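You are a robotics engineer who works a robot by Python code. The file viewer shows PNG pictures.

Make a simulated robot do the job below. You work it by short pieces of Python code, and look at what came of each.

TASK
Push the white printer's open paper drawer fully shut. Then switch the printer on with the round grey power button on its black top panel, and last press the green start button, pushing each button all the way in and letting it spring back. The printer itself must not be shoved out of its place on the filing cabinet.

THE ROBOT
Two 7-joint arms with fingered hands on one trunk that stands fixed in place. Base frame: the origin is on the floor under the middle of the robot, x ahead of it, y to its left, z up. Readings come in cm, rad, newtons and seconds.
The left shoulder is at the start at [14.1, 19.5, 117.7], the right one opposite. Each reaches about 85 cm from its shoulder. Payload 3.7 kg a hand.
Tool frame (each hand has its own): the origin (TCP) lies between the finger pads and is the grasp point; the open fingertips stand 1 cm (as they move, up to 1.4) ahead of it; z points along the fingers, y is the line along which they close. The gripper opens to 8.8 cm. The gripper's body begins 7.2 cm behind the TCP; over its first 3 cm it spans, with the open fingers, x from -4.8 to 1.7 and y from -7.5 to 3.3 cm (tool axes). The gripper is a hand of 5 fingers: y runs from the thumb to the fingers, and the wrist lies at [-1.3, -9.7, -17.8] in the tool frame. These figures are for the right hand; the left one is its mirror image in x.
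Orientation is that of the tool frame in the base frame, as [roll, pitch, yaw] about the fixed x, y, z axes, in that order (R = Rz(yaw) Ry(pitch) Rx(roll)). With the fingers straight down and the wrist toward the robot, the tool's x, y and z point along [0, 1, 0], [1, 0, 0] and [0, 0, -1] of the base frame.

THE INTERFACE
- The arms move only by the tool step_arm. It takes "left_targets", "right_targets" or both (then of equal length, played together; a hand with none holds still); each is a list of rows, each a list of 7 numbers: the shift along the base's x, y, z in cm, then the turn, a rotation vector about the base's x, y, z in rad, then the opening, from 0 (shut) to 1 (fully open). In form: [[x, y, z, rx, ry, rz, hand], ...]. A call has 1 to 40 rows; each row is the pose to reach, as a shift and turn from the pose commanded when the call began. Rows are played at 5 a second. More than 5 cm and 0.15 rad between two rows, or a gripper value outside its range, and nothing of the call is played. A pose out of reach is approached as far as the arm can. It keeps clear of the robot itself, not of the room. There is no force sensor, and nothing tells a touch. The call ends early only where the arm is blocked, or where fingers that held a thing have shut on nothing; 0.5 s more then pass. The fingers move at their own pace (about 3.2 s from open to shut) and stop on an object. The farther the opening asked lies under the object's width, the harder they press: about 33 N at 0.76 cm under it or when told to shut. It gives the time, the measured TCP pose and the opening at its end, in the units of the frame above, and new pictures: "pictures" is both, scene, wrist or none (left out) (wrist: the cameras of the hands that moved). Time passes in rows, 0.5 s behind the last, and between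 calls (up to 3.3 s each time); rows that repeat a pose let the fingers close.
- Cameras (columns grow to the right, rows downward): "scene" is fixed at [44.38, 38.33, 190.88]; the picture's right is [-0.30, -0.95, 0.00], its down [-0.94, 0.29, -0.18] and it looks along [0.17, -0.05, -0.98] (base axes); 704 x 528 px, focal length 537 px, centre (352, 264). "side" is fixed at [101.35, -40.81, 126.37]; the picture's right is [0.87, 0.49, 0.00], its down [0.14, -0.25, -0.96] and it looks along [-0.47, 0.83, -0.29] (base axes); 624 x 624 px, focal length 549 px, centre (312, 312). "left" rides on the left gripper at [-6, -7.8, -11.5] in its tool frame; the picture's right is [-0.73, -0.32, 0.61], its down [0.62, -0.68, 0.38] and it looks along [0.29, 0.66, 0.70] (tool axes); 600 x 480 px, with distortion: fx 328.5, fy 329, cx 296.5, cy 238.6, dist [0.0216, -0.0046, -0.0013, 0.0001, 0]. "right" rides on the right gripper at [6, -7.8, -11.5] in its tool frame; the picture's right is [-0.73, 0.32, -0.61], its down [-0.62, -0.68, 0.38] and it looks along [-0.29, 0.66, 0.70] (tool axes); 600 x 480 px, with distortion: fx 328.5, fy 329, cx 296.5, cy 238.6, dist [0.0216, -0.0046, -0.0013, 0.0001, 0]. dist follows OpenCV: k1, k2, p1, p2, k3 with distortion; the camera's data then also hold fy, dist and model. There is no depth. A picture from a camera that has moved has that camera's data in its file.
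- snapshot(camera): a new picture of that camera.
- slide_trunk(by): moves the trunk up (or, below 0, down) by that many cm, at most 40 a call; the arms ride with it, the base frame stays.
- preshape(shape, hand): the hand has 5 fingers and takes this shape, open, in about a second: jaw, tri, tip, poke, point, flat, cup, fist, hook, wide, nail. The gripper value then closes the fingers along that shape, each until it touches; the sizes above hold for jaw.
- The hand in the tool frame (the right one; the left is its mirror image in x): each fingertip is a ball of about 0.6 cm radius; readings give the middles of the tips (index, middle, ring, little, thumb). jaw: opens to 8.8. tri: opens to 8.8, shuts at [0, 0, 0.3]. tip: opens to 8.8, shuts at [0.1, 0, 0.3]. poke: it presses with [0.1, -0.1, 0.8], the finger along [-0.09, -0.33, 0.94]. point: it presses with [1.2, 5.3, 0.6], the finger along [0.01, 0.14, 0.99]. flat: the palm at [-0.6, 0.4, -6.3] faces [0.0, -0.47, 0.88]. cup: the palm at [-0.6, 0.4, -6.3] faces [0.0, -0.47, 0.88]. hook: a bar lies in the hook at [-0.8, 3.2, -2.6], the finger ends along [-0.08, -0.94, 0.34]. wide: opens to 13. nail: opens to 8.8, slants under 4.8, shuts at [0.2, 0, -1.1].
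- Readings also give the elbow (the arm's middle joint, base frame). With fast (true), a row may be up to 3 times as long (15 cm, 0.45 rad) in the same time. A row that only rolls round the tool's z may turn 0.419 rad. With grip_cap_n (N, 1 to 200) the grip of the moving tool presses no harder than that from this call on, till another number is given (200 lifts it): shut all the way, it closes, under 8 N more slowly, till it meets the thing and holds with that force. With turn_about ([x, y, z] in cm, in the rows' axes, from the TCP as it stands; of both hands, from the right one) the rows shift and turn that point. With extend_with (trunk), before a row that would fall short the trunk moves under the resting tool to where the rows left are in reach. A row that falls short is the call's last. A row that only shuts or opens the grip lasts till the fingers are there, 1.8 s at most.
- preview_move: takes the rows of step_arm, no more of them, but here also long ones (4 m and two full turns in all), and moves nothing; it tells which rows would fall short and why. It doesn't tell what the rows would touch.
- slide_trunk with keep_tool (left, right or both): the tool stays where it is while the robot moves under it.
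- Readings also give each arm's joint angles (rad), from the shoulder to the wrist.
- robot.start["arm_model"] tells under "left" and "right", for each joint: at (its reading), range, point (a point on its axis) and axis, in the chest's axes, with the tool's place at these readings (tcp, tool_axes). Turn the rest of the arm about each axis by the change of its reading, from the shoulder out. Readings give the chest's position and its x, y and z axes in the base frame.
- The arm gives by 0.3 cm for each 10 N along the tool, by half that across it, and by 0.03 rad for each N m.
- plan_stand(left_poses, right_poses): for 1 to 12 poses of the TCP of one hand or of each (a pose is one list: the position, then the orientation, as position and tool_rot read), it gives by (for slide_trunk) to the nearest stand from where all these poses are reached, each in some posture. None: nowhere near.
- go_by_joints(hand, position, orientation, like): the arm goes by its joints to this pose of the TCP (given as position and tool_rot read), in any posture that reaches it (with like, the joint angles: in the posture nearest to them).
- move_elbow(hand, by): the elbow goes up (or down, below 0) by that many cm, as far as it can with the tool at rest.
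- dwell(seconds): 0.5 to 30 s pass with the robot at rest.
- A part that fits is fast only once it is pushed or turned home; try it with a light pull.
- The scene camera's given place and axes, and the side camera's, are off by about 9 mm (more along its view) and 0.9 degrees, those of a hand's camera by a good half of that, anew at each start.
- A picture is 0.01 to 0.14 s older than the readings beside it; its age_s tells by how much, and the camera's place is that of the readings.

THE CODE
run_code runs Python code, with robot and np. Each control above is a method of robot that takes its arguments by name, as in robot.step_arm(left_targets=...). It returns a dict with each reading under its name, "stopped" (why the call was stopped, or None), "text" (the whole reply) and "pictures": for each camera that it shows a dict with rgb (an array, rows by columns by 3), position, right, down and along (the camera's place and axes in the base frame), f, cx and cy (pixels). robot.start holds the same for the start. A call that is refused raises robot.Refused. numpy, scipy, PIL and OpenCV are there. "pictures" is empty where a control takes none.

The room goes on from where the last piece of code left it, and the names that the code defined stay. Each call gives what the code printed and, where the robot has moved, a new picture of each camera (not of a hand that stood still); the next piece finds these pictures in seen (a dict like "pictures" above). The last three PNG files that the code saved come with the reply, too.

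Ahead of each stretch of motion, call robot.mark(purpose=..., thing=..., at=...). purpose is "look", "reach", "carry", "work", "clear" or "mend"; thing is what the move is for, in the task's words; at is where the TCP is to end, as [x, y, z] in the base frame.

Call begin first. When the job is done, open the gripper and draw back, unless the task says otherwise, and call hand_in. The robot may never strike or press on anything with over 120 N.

Request:
begin()

```text
The code runs in /workdir/runs/start0.
time: 0.0
left_position: [43.32, 44.48, 120.92]
left_tool_rot: [-3.141, 0.0, 1.569]
left_opening: 8.74
left_shape: jaw
left_fingertips: [[-0.5, 4.88, 0.22], [0.85, 4.93, 0.32], [2.25, 5.06, -0.02], [3.6, 4.83, -1.62], [-0.02, -5.01, 0.09]]
left_joint angles: [0.49, 1.367, 0.766, 2.033, 1.534, -1.913, 0.337]
left_elbow: [17.12, 52.39, 113.58]
right_position: [54.05, 1.01, 112.32]
right_tool_rot: [3.141, 0.0, 1.57]
right_opening: 8.77
right_shape: jaw
right_fingertips: [[0.51, 4.9, 0.18], [-0.89, 5.03, 0.28], [-2.31, 4.95, 0.01], [-3.56, 4.7, -1.57], [-0.04, -5.01, 0.06]]
right_joint angles: [1.819, 0.339, -1.098, 2.063, 1.028, -2.011, 1.438]
right_elbow: [46.54, -28.39, 117.12]
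trunk travel left (down, up): [-19.8, 21.7]
chest position: [12.17, -0.13, 118.26]
chest axes: [[0.9523, -0.0004, -0.3053], [0.0004, 1.0, 0.0], [0.3053, -0.0001, 0.9523]]
at 0 s; pictures: scene, right, left, side
```

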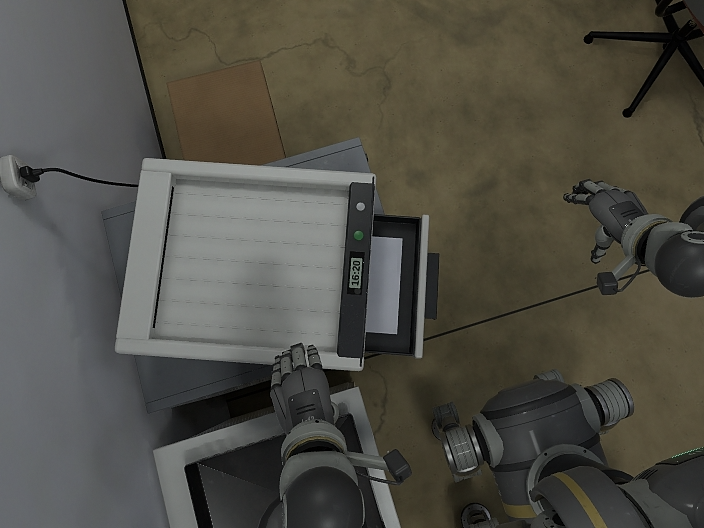

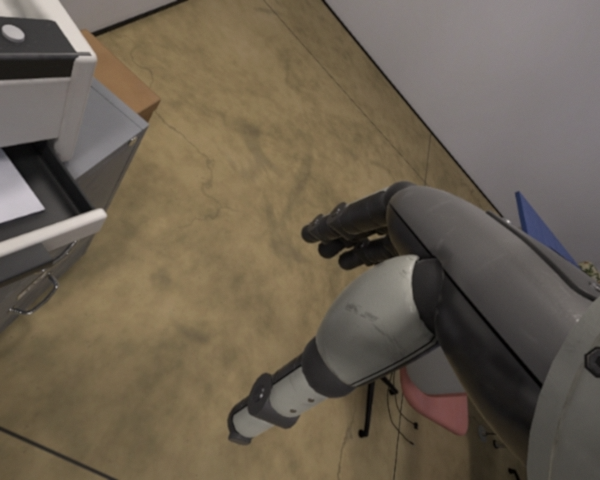

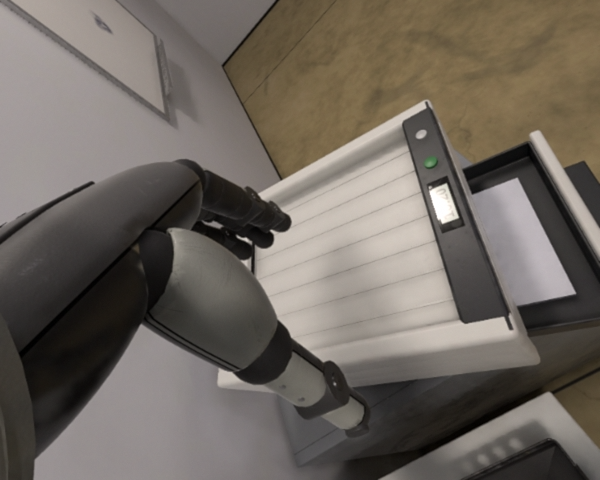

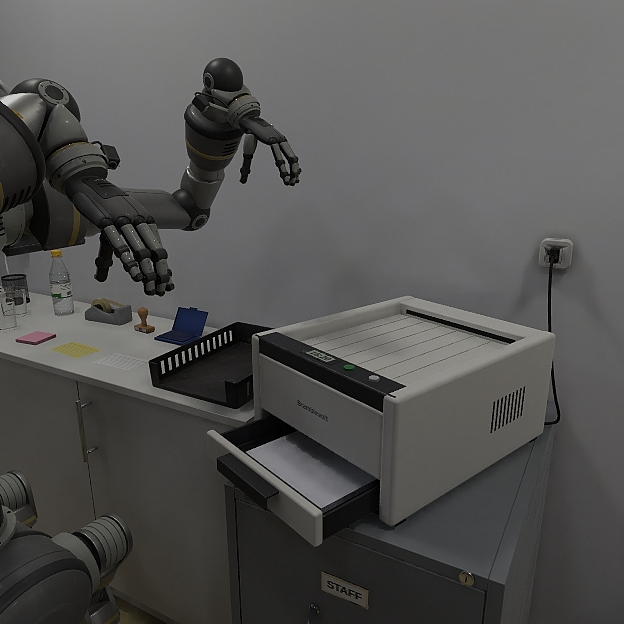

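```python
from PIL import Image
import cv2
S=robot.start
print(S.keys())
P=S['pictures']
for k,v in P.items():
    print(k,{a:(b if a!='rgb' else b.shape) for a,b in v.items()})
print(S['arm_model'])
def crop(pic,box,sc,name):
    im=Image.fromarray(pic['rgb']).crop(box)
    im=im.resize((im.width*sc,im.height*sc),Image.BICUBIC)
    im.save(name)
crop(P['scene'],(300,150,460,390),5,'a.png')
crop(P['side'],(190,310,430,560),4,'b.png')
crop(P['left'],(380,80,600,380),4,'c.png')
```

```text
dict_keys(['stopped', 'text', 'time', 'left_position', 'left_tool_rot', 'left_opening', 'left_shape', 'left_fingertips', 'left_joint angles', 'left_elbow', 'right_position', 'right_tool_rot', 'right_opening', 'right_shape', 'right_fingertips', 'right_joint angles', 'right_elbow', 'trunk travel left (down, up)', 'chest position', 'chest axes', 'pictures', 'arm_model'])
scene {'position': array([ 44.38,  38.33, 190.88]), 'right': array([-0.2981, -0.9545,  0.    ]), 'down': array([-0.9394,  0.2934, -0.1773]), 'along': array([ 0.1692, -0.0528, -0.9842]), 'f': 537.1, 'cx': 352.0, 'cy': 264.0, 'age_s': 0.038, 'rgb': (528, 704, 3)}
right {'position': array([ 46.33,   7.19, 123.99]), 'right': array([ 0.3225, -0.7268,  0.6064]), 'down': array([-0.682 , -0.6227, -0.3837]), 'along': array([ 0.6564, -0.2899, -0.6965]), 'f': 328.5, 'cx': 296.5, 'cy': 238.6, 'fy': 329.0, 'dist': array([ 0.0216, -0.0046, -0.0013,  0.0001,  0.    ]), 'model': 'radial', 'age_s': 0.031, 'rgb': (480, 600, 3)}
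left {'position': array([ 35.32,  38.7 , 132.35]), 'right': array([-0.3232, -0.7259, -0.6071]), 'down': array([-0.6799,  0.6244, -0.3845]), 'along': array([ 0.6582,  0.2886, -0.6954]), 'f': 328.5, 'cx': 296.5, 'cy': 238.6, 'fy': 329.0, 'dist': array([ 0.0216, -0.0046, -0.0013,  0.0001,  0.    ]), 'model': 'radial', 'age_s': 0.041, 'rgb': (480, 600, 3)}
side {'position': array([101.35, -40.81, 126.37]), 'right': array([0.872 , 0.4895, 0.    ]), 'down': array([ 0.1427, -0.2541, -0.9566]), 'along': array([-0.4683,  0.8341, -0.2914]), 'f': 548.9, 'cx': 312.0, 'cy': 312.0, 'age_s': 0.04, 'rgb': (624, 624, 3)}
{'left': {'at': [0.49026, 1.36694, 0.76707, 2.03366, 1.53397, -1.91218, 0.33667], 'range': [[-1.15192, 2.96706], [-0.40143, 2.56563], [-2.56563, 2.56563], [0.03491, 2.51327], [-2.86234, 2.86234], [-2.00713, 2.00713], [-3.00197, 3.00197]], 'point': [[2.0, 12.5, 0.0], [2.0, 19.5, 0.0], [2.95, 29.28, -1.78], [6.12, 52.51, -3.13], [9.15, 52.27, 6.69], [14.15, 45.76, 25.9], [18.64, 45.76, 22.73]], 'axis': [[0.0, -1.0, 0.0], [0.8822, 0.0, 0.4709], [-0.0953, -0.9793, 0.1786], [0.9443, -0.1458, -0.2952], [-0.2393, 0.3116, -0.9196], [-0.1911, -0.9437, -0.27], [-0.8168, 0.0003, 0.5769]], 'slides': [False, False, False, False, False, False, False], 'tcp': [28.8, 44.49, 11.92], 'tool_axes': [[0.0005, 1.0, 0.0002], [0.9523, -0.0006, 0.3052], [0.3052, 0.0, -0.9523]]}, 'right': {'at': [1.81898, 0.33912, -1.09834, 2.0635, 1.028, -2.0101, 1.43815], 'range': [[-1.15192, 2.96706], [-0.40143, 2.56563], [-2.56563, 2.56563], [0.03491, 2.51327], [-2.86234, 2.86234], [-2.00713, 2.00713], [-3.00197, 3.00197]], 'point': [[2.0, -12.5, 0.0], [2.0, -19.5, 0.0], [11.13, -22.82, 2.31], [32.95, -28.05, 9.25], [32.88, -18.92, 13.97], [27.07, -0.18, 21.14], [31.57, -0.18, 17.97]], 'axis': [[0.0, -1.0, 0.0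], [0.2457, 0.0, -0.9693], [0.9141, -0.3327, 0.2317], [-0.3656, -0.4292, 0.8259], [-0.2779, 0.8972, 0.3432], [0.5717, -0.1326, 0.8096], [0.8168, -0.0003, -0.5769]], 'slides': [False, False, False, False, False, False, False], 'tcp': [41.73, 1.08, 7.16], 'tool_axes': [[0.0004, 1.0, 0.0001], [0.9523, -0.0004, 0.3052], [0.3052, 0.0, -0.9523]]}}
at 0 s; pictures: a.png, b.png, c.png
```

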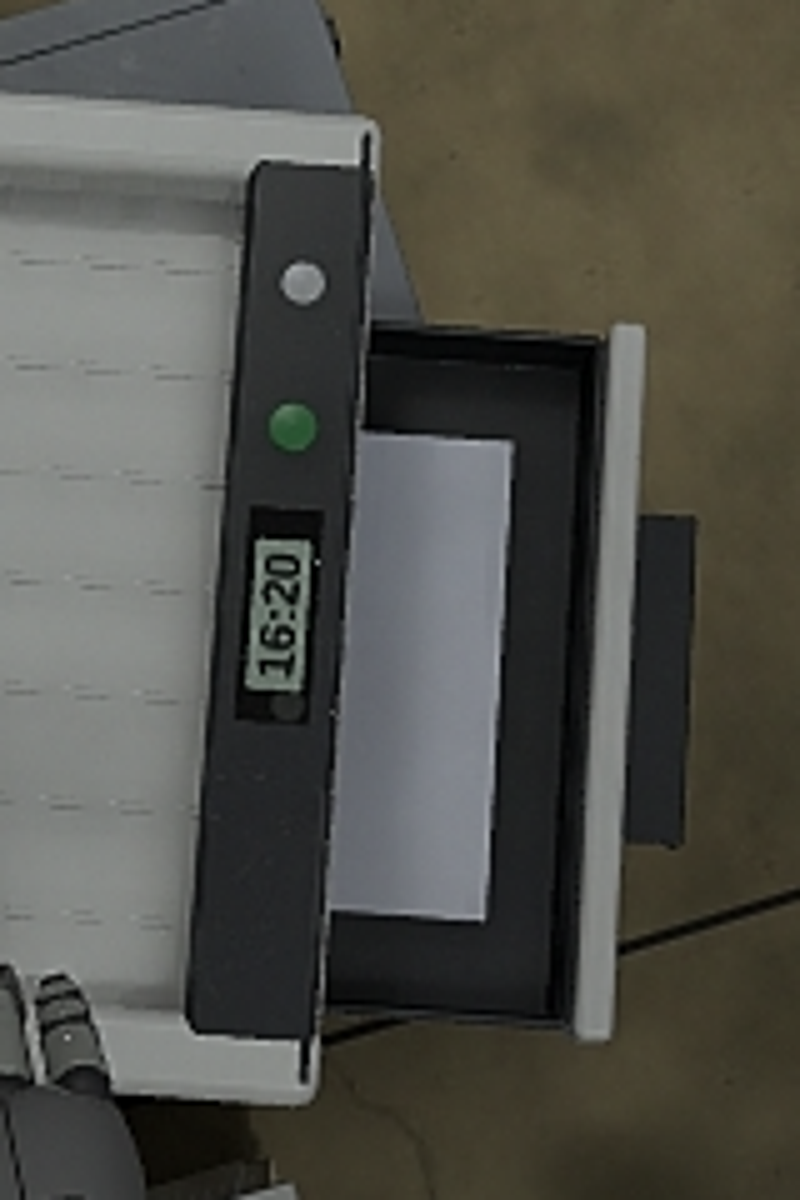

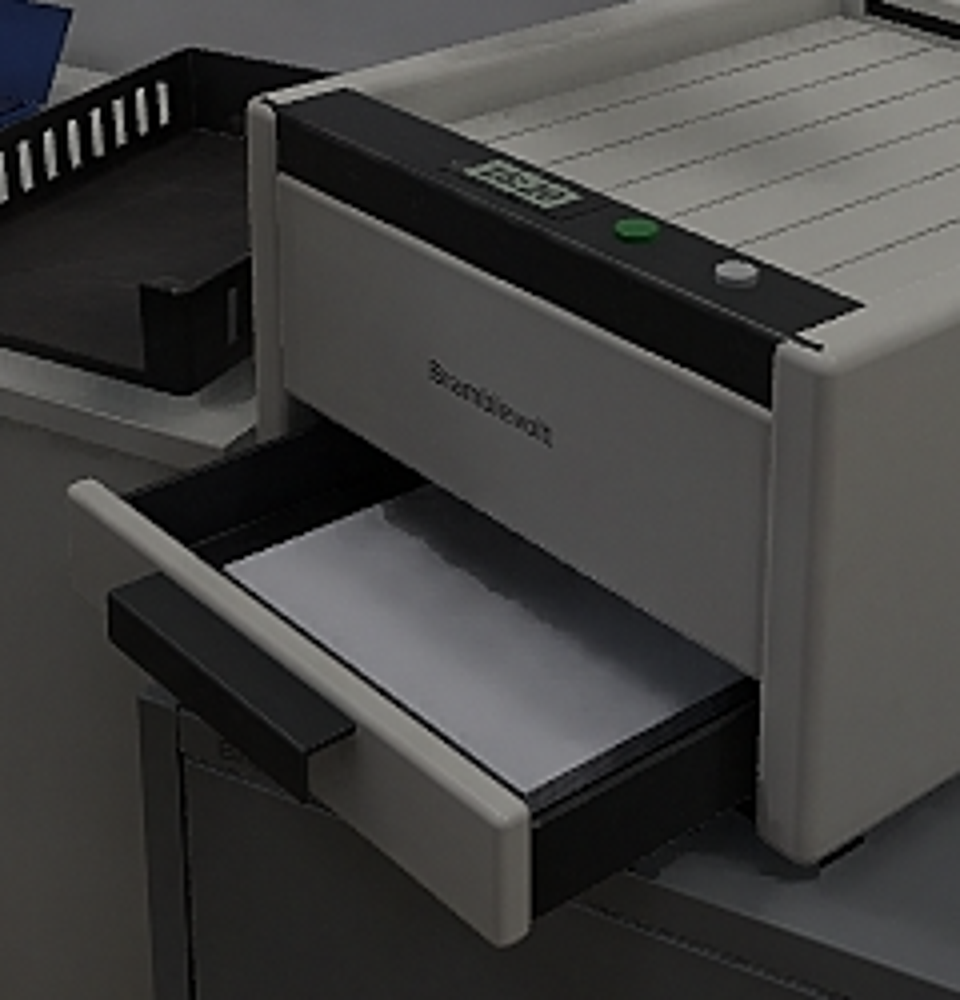

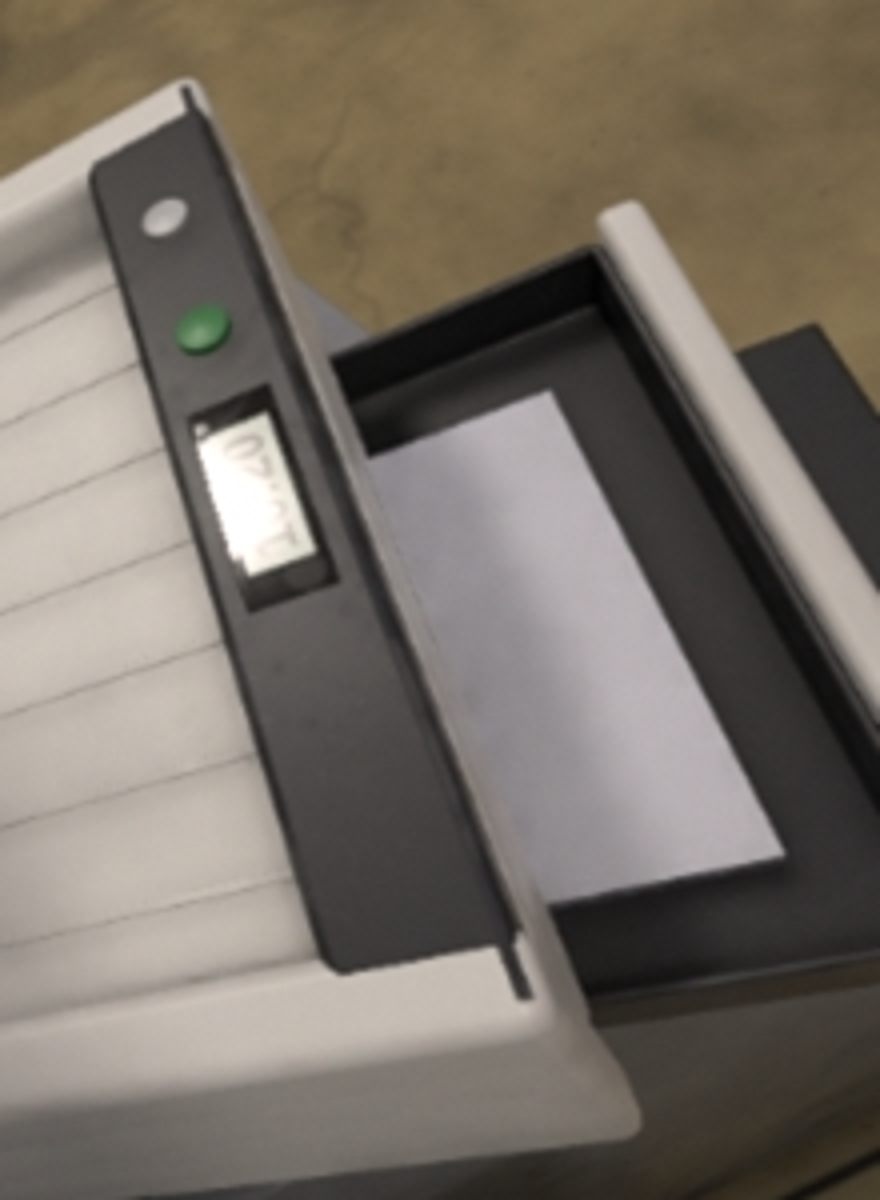

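```python
def ray(pic,uv):
    u,v=uv
    if 'dist' in pic:
        K=np.array([[pic['f'],0,pic['cx']],[0,pic['fy'],pic['cy']],[0,0,1]])
        x,y=cv2.undistortPoints(np.array([[[u,v]]],float),K,np.array(pic['dist'])).ravel()
    else:
        x,y=(u-pic['cx'])/pic['f'],(v-pic['cy'])/pic['f']
    d=x*np.array(pic['right'])+y*np.array(pic['down'])+np.array(pic['along'])
    return np.array(pic['position']),d/np.linalg.norm(d)
def proj(pic,p):
    q=np.array(p,float)-pic['position']
    c=np.array([q@pic['right'],q@pic['down'],q@pic['along']])
    if 'dist' in pic:
        K=np.array([[pic['f'],0,pic['cx']],[0,pic['fy'],pic['cy']],[0,0,1]])
        return cv2.projectPoints(c[None],np.zeros(3),np.zeros(3),K,np.array(pic['dist']))[0].ravel()
    return np.array([pic['cx']+pic['f']*c[0]/c[2],pic['cy']+pic['f']*c[1]/c[2]])
def tri(obs):
    A=np.zeros((3,3));b=np.zeros(3)
    for pic,uv in obs:
        o,d=ray(pic,uv);M=np.eye(3)-np.outer(d,d);A+=M;b+=M@o
    p=np.linalg.solve(A,b)
    return p,[np.round(proj(pic,p)-uv,1) for pic,uv in obs]
def onz(pic,uv,z):
    o,d=ray(pic,uv);return o+d*(z-o[2])/d[2]
a=lambda x,y:(P['scene'],(300+x/5-.5,150+y/5-.5))
b=lambda x,y:(P['side'],(190+x/4-.5,310+y/4-.5))
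c=lambda x,y:(P['left'],(380+x/4-.5,80+y/4-.5))
crop(P['right'],(0,0,180,300),4,'d.png')
d=lambda x,y:(P['right'],(x/4-.5,y/4-.5))
pts={'grey':[a(303,283),b(737,270),c(165,216),(P['right'],(12.5,32))],
'green':[a(293,426),b(636,228),c(203,328)],
'dr_far':[a(628,328),b(508,812),c(622,210),(P['right'],(102,213))],
'dr_near':[a(593,1036),b(82,485)],
'h_far':[a(697,517),b(305,755),c(818,323)],
'h_near':[a(683,845),b(108,595)],
'pan_far_back':[a(252,162),b(866,305),c(92,170)],
'pan_near_back':[a(188,1032),b(348,88),c(335,974)],
'line_far':[a(367,132),b(823,348),c(186,87)],
'line_near':[a(303,1082),b(262,101),c(527,997)],
'paper_far':[a(514,441),c(552,391)],
'paper_near':[a(485,920),b(224,568),c(786,855)],
}
for k,o in pts.items():
    p,r=tri(o);print(k,p.round(2),r)
```

```text
grey [71.84 29.31 93.23] [array([-5.8, -1.1]), array([-4.2, -0.2]), array([ 3.6, -1.8]), array([4.6, 1.6])]
green [66.81 31.18 93.1 ] [array([-5.4, -1.9]), array([-3.8,  0.5]), array([ 3.9, -2.4])]
dr_far [69.87 15.08 78.06] [array([-5.9, -0.7]), array([-5.2, -0.2]), array([ 2.9, -1.5]), array([4.1, 0.9])]
dr_near [41.95 25.7  77.82] [array([-4.5, -3. ]), array([-6.4, -0.1])]
h_far [61.46 14.69 77.45] [array([-5.9, -2.2]), array([-6.5,  0.8]), array([ 3.8, -2.4])]
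h_near [48.34 19.52 77.54] [array([-4.5, -3. ]), array([-7.,  0.])]
pan_far_back [77.04 29.48 92.73] [array([-4.6, -1. ]), array([-3.2,  0.9]), array([ 3. , -2.9])]
pan_near_back [46.75 41.33 92.58] [array([-4.9, -2.8]), array([-3.6, -0.2]), array([ 3.8, -0.2])]
line_far [76.96 25.05 92.8 ] [array([-5.4, -1.4]), array([-4.2,  1.2]), array([ 3.4, -3.5])]
line_near [43.94 37.99 92.47] [array([-5.6, -3.3]), array([-4.5, -0.2]), array([ 4.3, -0. ])]
paper_far [67.04 20.44 74.4 ] [array([-3.9, -0.2]), array([ 5.7, -2.4])]
paper_near [47.87 28.32 73.97] [array([-5.1, -2.4]), array([-5.2,  0.2]), array([ 3., -1.])]
at 0 s; pictures: d.png
```

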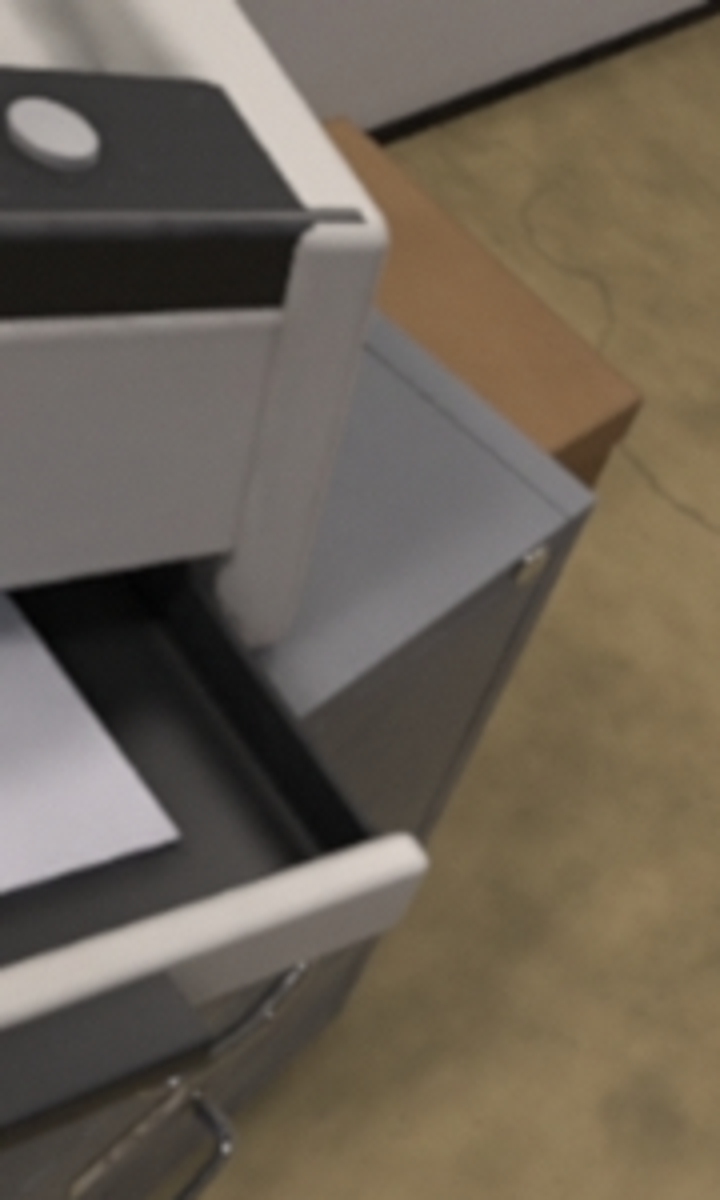

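```python
from scipy.spatial.transform import Rotation as Rot
from PIL import ImageDraw
def Rm(rpy): return Rot.from_euler('xyz',rpy).as_matrix()
def tips(S,h):
    return np.array(S[h+'_position'])+np.array(S[h+'_fingertips'])@Rm(S[h+'_tool_rot']).T
def cropm(pic,box,sc,pts=(),gain=1.0):
    rgb=np.clip(255*(pic['rgb']/255.)**(1/gain),0,255).astype(np.uint8)
    im=Image.fromarray(rgb).crop(box)
    im=im.resize((im.width*sc,im.height*sc),Image.BICUBIC)
    dr=ImageDraw.Draw(im)
    for p in pts:
        u,v=proj(pic,p)
        x,y=(u+.5-box[0])*sc,(v+.5-box[1])*sc
        dr.ellipse([x-3,y-3,x+3,y+3],outline='red')
    return im
def hcat(ims,name):
    W=sum(i.width for i in ims);H=max(i.height for i in ims)
    o=Image.new('RGB',(W,H));x=0
    for i in ims:o.paste(i,(x,0));x+=i.width
    o.save(name)
TL,TR=tips(S,'left'),tips(S,'right')
hcat([cropm(P['scene'],(550,170,640,280),8,TR,1.4),cropm(P['scene'],(260,330,340,440),8,TL,1.4)],'a.png')
hcat([cropm(P['side'],(85,210,185,310),8,TR,1.6),cropm(P['side'],(230,110,310,210),8,TL,1.6)],'b.png')
hcat([cropm(P['right'],(210,180,400,460),4,TR,1.4),cropm(P['left'],(200,170,390,450),4,TL,1.4)],'c.png')
```

```text
at 0 s; pictures: a.png, b.png, c.png
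```

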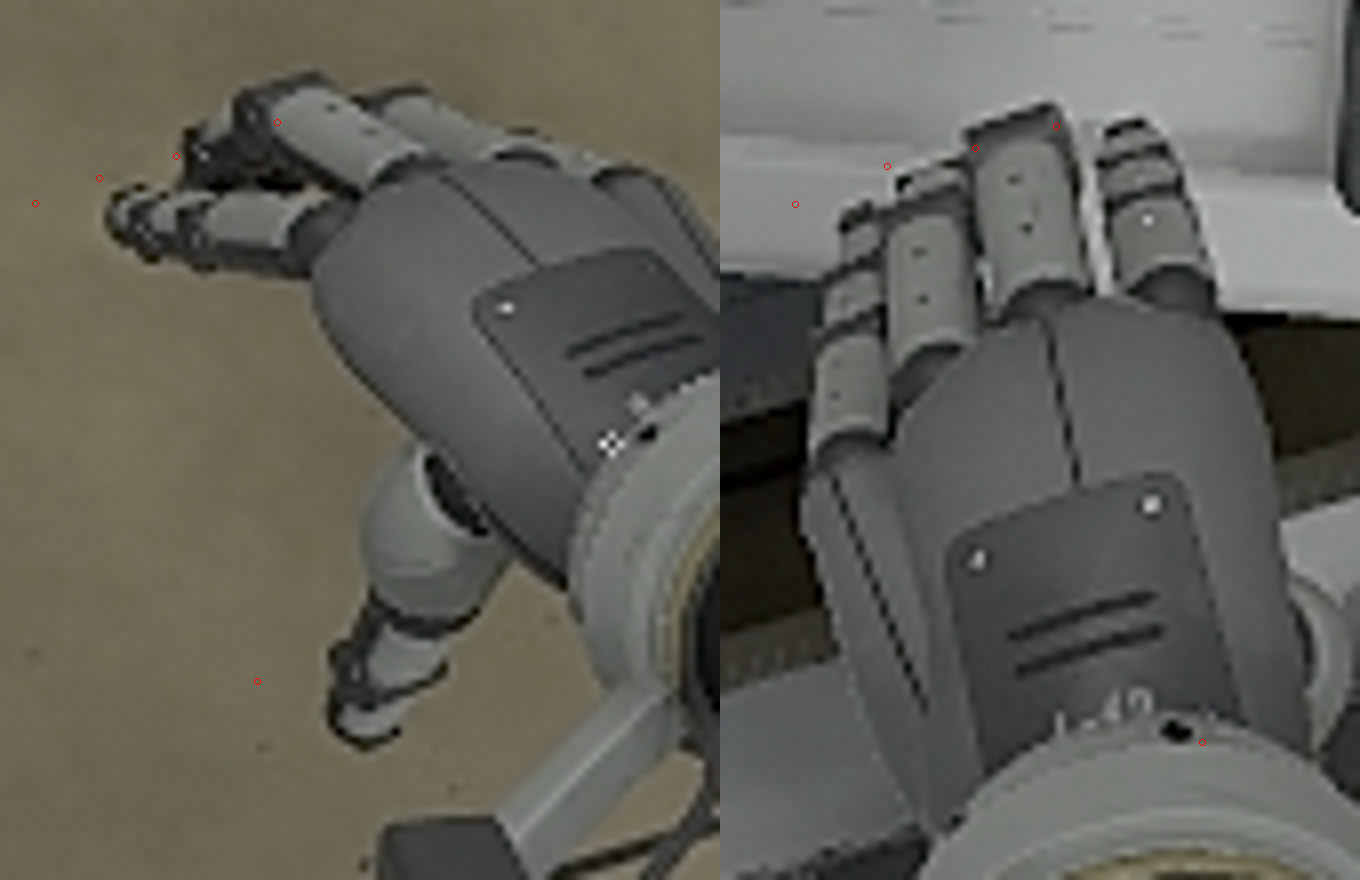

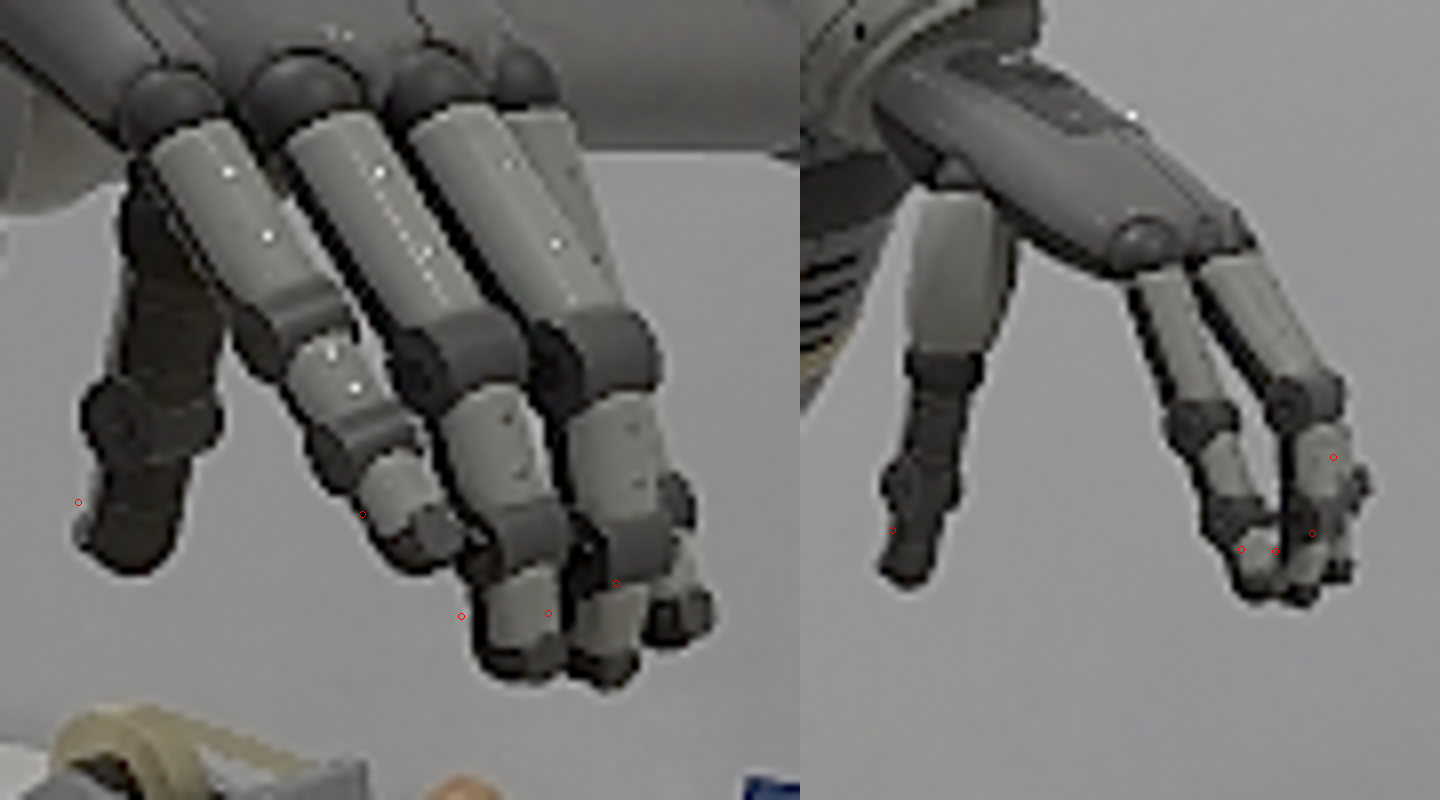

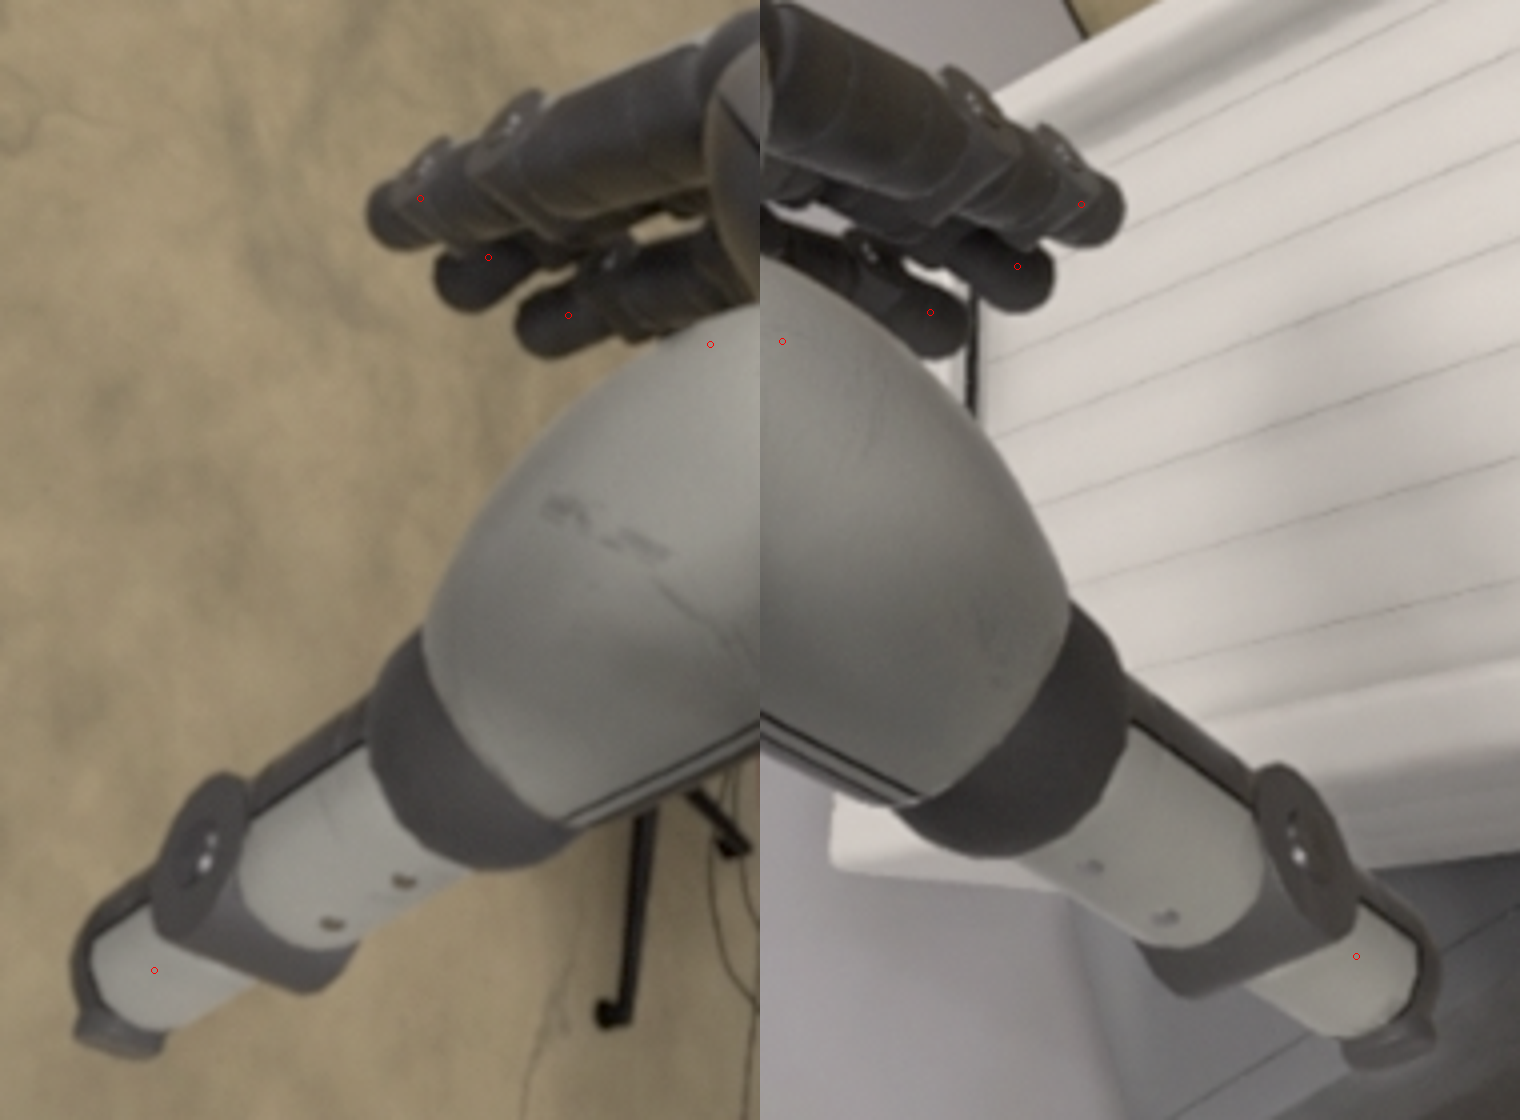

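```python
from scipy.optimize import least_squares
for k in P: P[k]['name']=k
def px(box,sc,x,y): return (box[0]+x/sc-.5,box[1]+y/sc-.5)
known=[ # pic, uv, point, sigma
(P['scene'],px((550,170),8,133,215),TR[0],1),(P['scene'],px((550,170),8,362,710),TR[4],1),
(P['scene'],px((260,330),8,410,150),TL[0],1.5),(P['scene'],px((260,330),8,146,230),TL[3],1.5),
(P['side'],px((85,210),8,130,538),TR[4],1),(P['side'],px((85,210),8,417,543),TR[3],1),(P['side'],px((85,210),8,517,647),TR[2],1),(P['side'],px((85,210),8,605,652),TR[1],1),(P['side'],px((85,210),8,678,613),TR[0],1),
(P['side'],px((230,110),8,107,562),TL[4],1),(P['side'],px((230,110),8,458,578),TL[0],1),(P['side'],px((230,110),8,495,582),TL[1],1),(P['side'],px((230,110),8,532,562),TL[2],1),
(P['right'],px((210,180),4,402,213),TR[0],1.5),(P['right'],px((210,180),4,470,275),TR[1],1.5),(P['right'],px((210,180),4,551,322),TR[2],1.5),(P['right'],px((210,180),4,135,980),TR[4],5),
(P['left'],px((200,170),4,330,210),TL[0],1.5),(P['left'],px((200,170),4,258,275),TL[1],1.5),(P['left'],px((200,170),4,172,322),TL[2],1.5),(P['left'],px((200,170),4,612,980),TL[4],5),
]
pts['grey'][3]=d(54,130)
pts['dr_far'][3]=d(408,850)
pts['line_far'].append(d(362,215))
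pts['paper_far'].append(d(180,836))
pts['h_far'].append(d(213,1040))
pts['pan_far_back'].append(d(218,84))
names=['scene','side','left','right']
def corr(pic,e):
    B=np.array([pic['right'],pic['down'],pic['along']]).T
    B2=B@Rot.from_rotvec(e[3:]).as_matrix()
    q=dict(pic);q['position']=np.array(pic['position'])+B@e[:3]
    q['right'],q['down'],q['along']=B2.T
    return q
sig={'scene':[.5,.5,.9,.009,.009,.009],'side':[.5,.5,.9,.009,.009,.009],'left':[.3,.3,.5,.005,.005,.005],'right':[.3,.3,.5,.005,.005,.005]}
psig={'dr_far':2,'dr_near':2,'pan_far_back':2,'pan_near_back':2}
def BA(verbose=True):
    keys=list(pts)
    x0=np.concatenate([np.zeros(24)]+[tri(pts[k])[0] for k in keys])
    def res(x):
        E={n:x[6*i:6*i+6] for i,n in enumerate(names)}
        r=[E[n]/sig[n] for n in names]
        for pic,uv,p,s in known: r.append((proj(corr(pic,E[pic['name']]),p)-uv)/s)
        for i,k in enumerate(keys):
            for pic,uv in pts[k]: r.append((proj(corr(pic,E[pic['name']]),x[24+3*i:27+3*i])-uv)/psig.get(k,.7))
        return np.concatenate(r)
    s=least_squares(res,x0,loss='soft_l1',f_scale=2)
    C=np.linalg.inv(s.jac.T@s.jac);sd=np.sqrt(np.diag(C))
    E={n:s.x[6*i:6*i+6] for i,n in enumerate(names)}
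    X={k:s.x[24+3*i:27+3*i] for i,k in enumerate(keys)}
    if verbose:
        for n in names:print(n,E[n].round(3))
        for i,k in enumerate(keys):print(k,X[k].round(2),sd[24+3*i:27+3*i].round(2),[tuple(np.round(proj(corr(pic,E[pic['name']]),X[k])-uv,1).tolist()) for pic,uv in pts[k]])
        print([(pic['name'],np.round(proj(corr(pic,E[pic['name']]),p)-uv,1).tolist()) for pic,uv,p,s_ in known])
    return E,X
E,X=BA()
for k1,k2 in [('line_far','line_near'),('dr_far','dr_near'),('h_far','h_near'),('pan_far_back','pan_near_back'),('grey','green')]:
    v=X[k1]-X[k2];print(k1,np.linalg.norm(v),np.degrees(np.arctan2(v[1],v[0])))
```

```text
scene [-0.684 -0.302  1.073 -0.    -0.008 -0.004]
side [-0.649 -0.137 -0.741  0.003  0.002  0.002]
left [-0.032 -0.079  0.021  0.001 -0.001  0.004]
right [ 0.188 -0.167 -0.299  0.001  0.003 -0.002]
grey [71.92 29.76 93.35] [0.13 0.12 0.14] [(0.0, -0.1), (0.1, 0.2), (0.5, 0.1), (-0.0, -0.3)]
green [66.77 31.76 93.36] [0.13 0.11 0.15] [(-0.1, 0.1), (0.3, -0.1), (0.3, -0.0)]
dr_far [69.96 15.55 78.03] [0.23 0.19 0.32] [(0.3, 0.7), (0.9, -0.6), (-0.1, 0.5), (0.6, 0.7)]
dr_near [42.08 26.4  77.93] [0.35 0.37 0.48] [(0.0, 0.0), (0.0, 0.0)]
h_far [61.49 15.31 77.5 ] [0.14 0.12 0.2 ] [(-0.1, 0.0), (0.1, -0.2), (-0.1, 0.1), (0.2, 0.3)]
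h_near [48.41 20.3  77.51] [0.17 0.17 0.24] [(0.1, 0.1), (0.1, 0.0)]
pan_far_back [77.03 30.01 92.89] [0.23 0.19 0.25] [(0.9, 0.2), (0.6, 0.5), (-0.1, -0.6), (-0.6, -0.1)]
pan_near_back [46.89 41.7  93.02] [0.2 0.2 0.4] [(0.4, -0.5), (0.4, -0.2), (0.0, 0.4)]
line_far [76.89 25.71 92.94] [0.14 0.12 0.15] [(-0.1, 0.4), (-0.1, 0.3), (-0.2, -0.3), (0.0, -0.1)]
line_near [44.1  38.38 92.9 ] [0.11 0.1  0.18] [(-0.1, -0.8), (-0.1, -0.2), (0.1, 0.3)]
paper_far [67.46 21.26 74.34] [0.18 0.14 0.33] [(-0.0, 0.4), (-0.3, -0.3), (0.1, 0.2)]
paper_near [47.98 28.81 74.17] [0.15 0.14 0.24] [(0.2, -0.1), (-0.0, -0.0), (-0.1, 0.1)]
[('scene', [0.4, 0.2]), ('scene', [-0.1, -0.8]), ('scene', [-0.6, 0.4]), ('scene', [-0.6, 0.2]), ('side', [0.1, -0.4]), ('side', [0.4, 0.6]), ('side', [0.0, 0.1]), ('side', [-0.5, -0.9]), ('side', [-1.3, 0.2]), ('side', [0.5, -0.1]), ('side', [0.1, 0.3]), ('side', [-0.3, -0.0]), ('side', [-0.4, 0.2]), ('right', [0.3, -0.2]), ('right', [0.0, -1.2]), ('right', [-0.5, 1.3]), ('right', [-0.4, -1.9]), ('left', [-1.3, 0.5]), ('left', [0.6, -0.2]), ('left', [0.5, -0.5]), ('left', [-1.9, -2.9])]
line_far 35.144890553297444 -21.126946530916133
dr_far 29.91275492650507 -21.26510764941859
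h_far 13.993693238451225 -20.880379143029305
pan_far_back 32.334164817746434 -21.18095885314297
grey 5.523779122376654 -21.223797814726346
at 0 s; pictures: none, as the robot has not moved
```

```python
C0={n:corr(P[n],E[n]) for n in names}
th=np.radians(-21.15);U=np.array([np.cos(th),np.sin(th),0]);N=np.array([-np.sin(th),np.cos(th),0]);Z=np.array([0,0,1.])
O=(X['line_far']+X['line_near'])/2;O[2]=0
def toP(p): q=np.array(p)-O;return np.array([q@U,q@N,q[2]])
def fromP(u,n,z): return O+u*U+n*N+z*Z
for k in X:print(k,toP(X[k]).round(2))
def cc(o):return (C0[o[0]['name']],o[1])
def onpl(o,ax,val):
    pic,uv=o;p,dv=ray(pic,uv);A=[U,N,Z][ax]
    return toP(p+dv*(val-(p-O)@A)/(dv@A)).round(2)
print('handle bottom far',onpl(cc(b(305,802)),0,7),'near',onpl(cc(b(109,636)),0,-7),'root',onpl(cc(b(355,731)),0,7))
print('drawer front bottom',onpl(cc(b(510,946)),0,15.3),onpl(cc(b(529,800)),0,15.3),onpl(cc(b(529,930)),0,15.3))
p,r=tri([cc(b(757,680)),cc(d(230,551))]);print('opening top far',toP(p),r)
p,r=tri([cc(b(772,412)),cc(d(283,309))]);print('band bottom far',toP(p),r)
p,r=tri([cc(b(803,866)),cc(d(280,640))]);print('pillar bottom far',toP(p),r)
p,r=tri([(C0['scene'],(359.5,138)),cc(d(594,497)),(C0['side'],(504,584))]);print('cab corner',p,toP(p),r)
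zc=p[2]
print('cab near front',onz(C0['side'],(224,484),zc),'back',onz(C0['scene'],(147,413),zc),onz(C0['scene'],(102,210),zc))
for o in [[(C0['scene'],(455,440)),(C0['side'],(10,497))],[(C0['scene'],(610,400)),(C0['side'],(105,542))]]: print('robot lower part',tri(o))
hcat([cropm(P['side'],(290,440,420,560),8,gain=1.8)],'a.png')
hcat([cropm(P['side'],(195,390,310,520),8,gain=1.8)],'b.png')
```

```text
grey [11.48  1.99 93.35]
green [ 5.96  2.   93.36]
dr_far [ 14.78 -11.96  78.03]
dr_near [-15.14 -11.9   77.93]
h_far [  6.97 -15.25  77.5 ]
h_near [ -7.03 -15.31  77.51]
pan_far_back [16.16  4.07 92.89]
pan_near_back [-16.18   4.09  93.02]
line_far [1.757e+01 1.000e-02 9.294e+01]
line_near [-1.757e+01 -1.000e-02  9.290e+01]
paper_far [10.39 -7.54 74.34]
paper_near [-10.51  -7.53  74.17]
handle bottom far [  7.   -15.35  75.52] near [ -7.   -15.41  75.64] root [  7.   -13.02  77.5 ]
drawer front bottom [ 15.3  -12.48  72.95] [ 15.3  -11.62  78.56] [ 15.3  -11.6   73.16]
opening top far [15.42517398 -0.35104424 78.60677232] [array([ 0.1, -0.1]), array([0. , 0.3])]
band bottom far [15.68687067 -0.38359506 89.91334867] [array([ 0.1, -0.2]), array([0. , 0.4])]
pillar bottom far [17.96585164 -0.16266386 71.7391323 ] [array([ 0.2, -0.2]), array([0. , 0.3])]
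cab corner [94.23688497 23.05077231 70.76700491] [34.71404951  3.78707284 70.76700491] [array([-0.9, -0.4]), array([0.7, 1.4]), array([-0.6, -1. ])]
cab near front [47.50897944 22.90865302 70.76700491] back [47.62503891 85.09112494 70.76700491] [94.81322698 84.71178019 70.76700491]
robot lower part (array([15.79058247, 14.69379731, 63.22306776]), [array([41.9, 15.2]), array([57.2, -4. ])])
robot lower part (array([30.9114433 , -2.00420761, 73.29059494]), [array([-50.8, -31.9]), array([-75.7, -18.2])])
at 0 s; pictures: a.png, b.png
```

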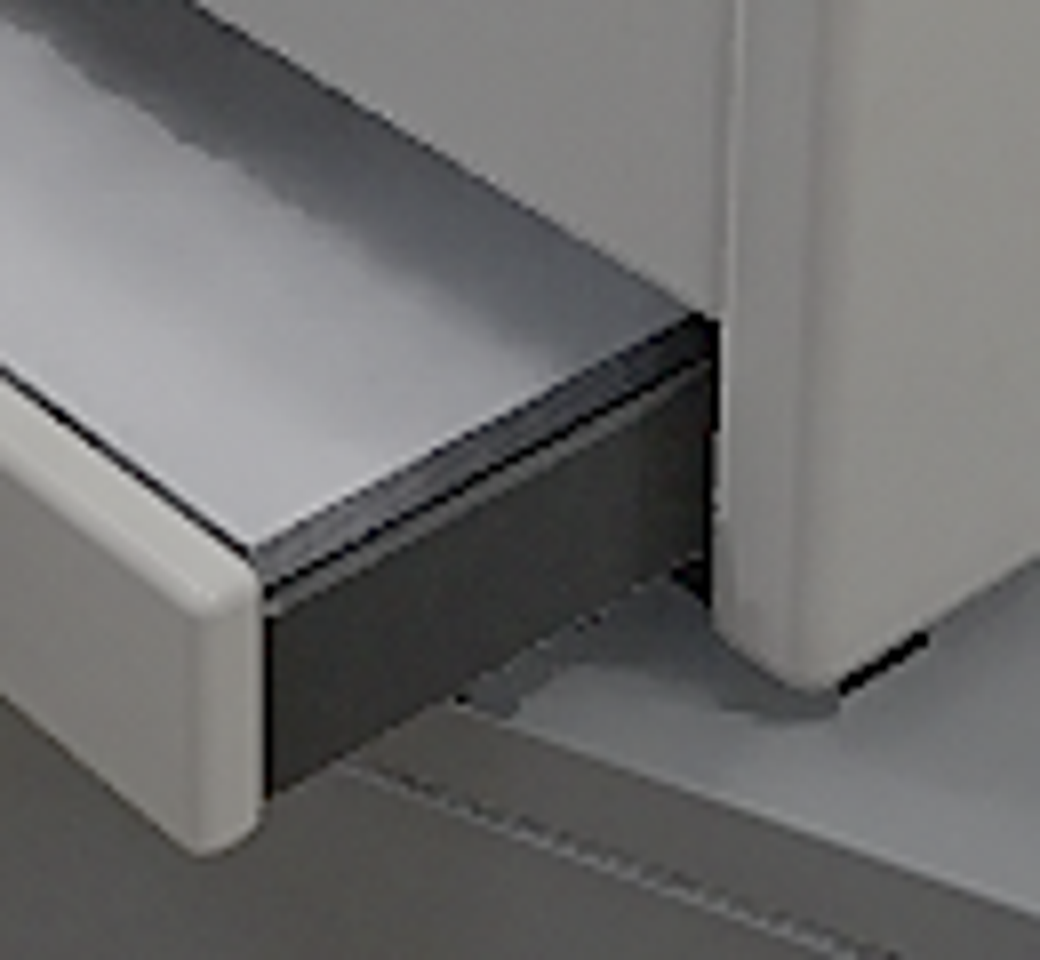

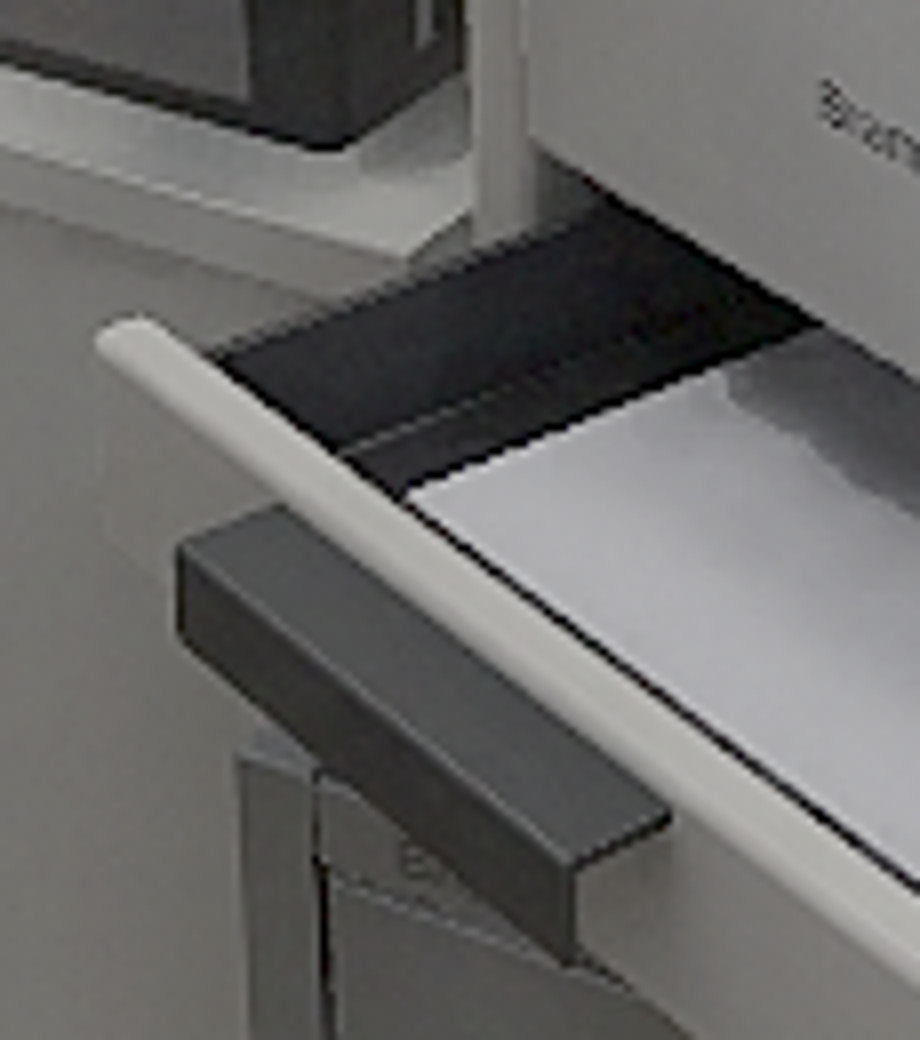

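```python
def unit(v): v=np.array(v,float);return v/np.linalg.norm(v)
FR=unit([-0.09,-0.33,0.94]);FL=unit([0.09,-0.33,0.94])
def frame(f,x):
    f=unit(f);x=unit(x-(np.array(x)@f)*f);return np.array([x,np.cross(f,x),f]).T
def Rpush(pitch,roll,yaw=0):
    # roll 0: palm down ; roll 90: thumb side up
    n=Rot.from_rotvec(Z*np.radians(yaw)).apply(N);u=np.cross(n,Z)
    f=n*np.cos(np.radians(pitch))-Z*np.sin(np.radians(pitch))
    up=np.cross(u,f)
    x=-u*np.cos(np.radians(roll))+up*np.sin(np.radians(roll))
    return frame(f,x)@frame(FR,np.array([1.,0,0])).T
R0=Rm(S['right_tool_rot']);p0=np.array(S['right_position'])
def row(p,R,p0,R0,g): return list(p-p0)+list(Rot.from_matrix(R@R0.T).as_rotvec())+[g]
for pitch,roll,yaw in [(35,0,0),(35,30,0),(30,45,10),(25,60,10),(25,90,15),(20,90,0)]:
    R=Rpush(pitch,roll,yaw)
    tip=R@np.array([.1,-.1,.8])
    pa,pb=fromP(0,-19,76.5)-tip,fromP(0,-2.5,76.5)-tip
    w=R@np.array([-1.3,-9.7,-17.8]);cam=R@np.array([6,-7.8,-11.5])
    print((pitch,roll,yaw),'turn',np.linalg.norm(row(pa,R,p0,R0,0)[3:6]).round(2),'wrist',(pa+w).round(0),(pb+w).round(0),'cam',(pb+cam).round(0),'z',R[:,2].round(2))
    r=robot.preview_move(right_targets=[row(pa,R,p0,R0,0),row(pb,R,p0,R0,0)])
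    print(r['text'])
```

```text
(35, 0, 0) turn 1.73 wrist [49. -6. 72.] [55. 10. 72.] cam [50. 18. 73.] z [ 0.27  0.93 -0.27]
right hand would fall short: row 2 (row 2: the arm is stretched; short by 5.2 cm and 0.0 rad; the last pose is in reach with the trunk moved by -10.0 cm; with extend_with the robot looks for a place from which the rows are in reach)
right fingertips at the last pose, as now bent (base frame): [[59.7, 30.6, 81.6], [61.1, 30.3, 81.6], [62.3, 29.6, 81.6], [63.1, 27.7, 81.8], [58.9, 27.9, 72.1]]
(35, 30, 0) turn 1.41 wrist [42. -2. 73.] [47. 13. 73.] cam [46. 22. 76.] z [ 0.43  0.86 -0.27]
right hand would fall short: row 1, 2 (row 1: joint 7 at its end (1 is at the shoulder); short by 1.2 cm and 0.052 rad; the last pose is in reach with the trunk moved by -5.0 cm; with extend_with the robot looks for a place from which the rows are in reach)
right fingertips at the last pose, as now bent (base frame): [[61.7, 29.5, 81.2], [62.8, 28.8, 80.6], [63.7, 27.9, 80.0], [63.9, 25.8, 79.7], [56.8, 29.1, 72.6]]
(30, 45, 10) turn 1.42 wrist [41. -2. 73.] [47. 13. 73.] cam [46. 22. 77.] z [ 0.36  0.91 -0.22]
right hand would fall short: row 1, 2 (row 1: joint 7 at its end (1 is at the shoulder); short by 3.4 cm and 0.14 rad; the last pose is in reach with the trunk moved by -5.0 cm; with extend_with the robot looks for a place from which the rows are in reach)
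right fingertips at the last pose, as now bent (base frame): [[62.6, 28.9, 80.6], [63.6, 28.4, 79.8], [64.4, 27.6, 78.9], [64.5, 25.6, 78.2], [56.1, 29.6, 73.1]]
(25, 60, 10) turn 1.4 wrist [39. -0. 73.] [45. 15. 73.] cam [46. 23. 79.] z [ 0.42  0.89 -0.18]
right hand would fall short: row 1, 2 (row 1: joint 7 at its end (1 is at the shoulder); short by 2.7 cm and 0.105 rad; the last pose is in reach with the trunk moved by -5.0 cm; with extend_with the robot looks for a place from which the rows are in reach)
right fingertips at the last pose, as now bent (base frame): [[63.2, 28.1, 79.8], [63.9, 27.6, 78.6], [64.4, 26.8, 77.6], [64.1, 24.9, 76.7], [55.5, 30.4, 74.0]]
(25, 90, 15) turn 1.29 wrist [37.  2. 80.] [43. 17. 80.] cam [48. 24. 85.] z [ 0.42  0.85 -0.32]
every row is in reach
right fingertips at the last pose, as now bent (base frame): [[63.9, 27.4, 77.7], [64.0, 26.9, 76.4], [63.8, 26.2, 75.2], [62.9, 24.5, 74.4], [54.9, 31.2, 76.2]]
(20, 90, 0) turn 1.45 wrist [34.  7. 79.] [40. 22. 79.] cam [46. 27. 85.] z [ 0.64  0.73 -0.24]
right hand would fall short: row 2 (row 2: joint 7 at its end (1 is at the shoulder); short by 6.2 cm and 0.0 rad; the last pose is in reach with the trunk moved by -5.0 cm; with extend_with the robot looks for a place from which the rows are in reach)
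right fingertips at the last pose, as now bent (base frame): [[63.1, 26.2, 77.6], [63.1, 25.9, 76.2], [62.8, 25.4, 74.9], [61.5, 24.0, 74.0], [55.4, 32.4, 76.3]]
at 0 s; pictures: scene, side
```

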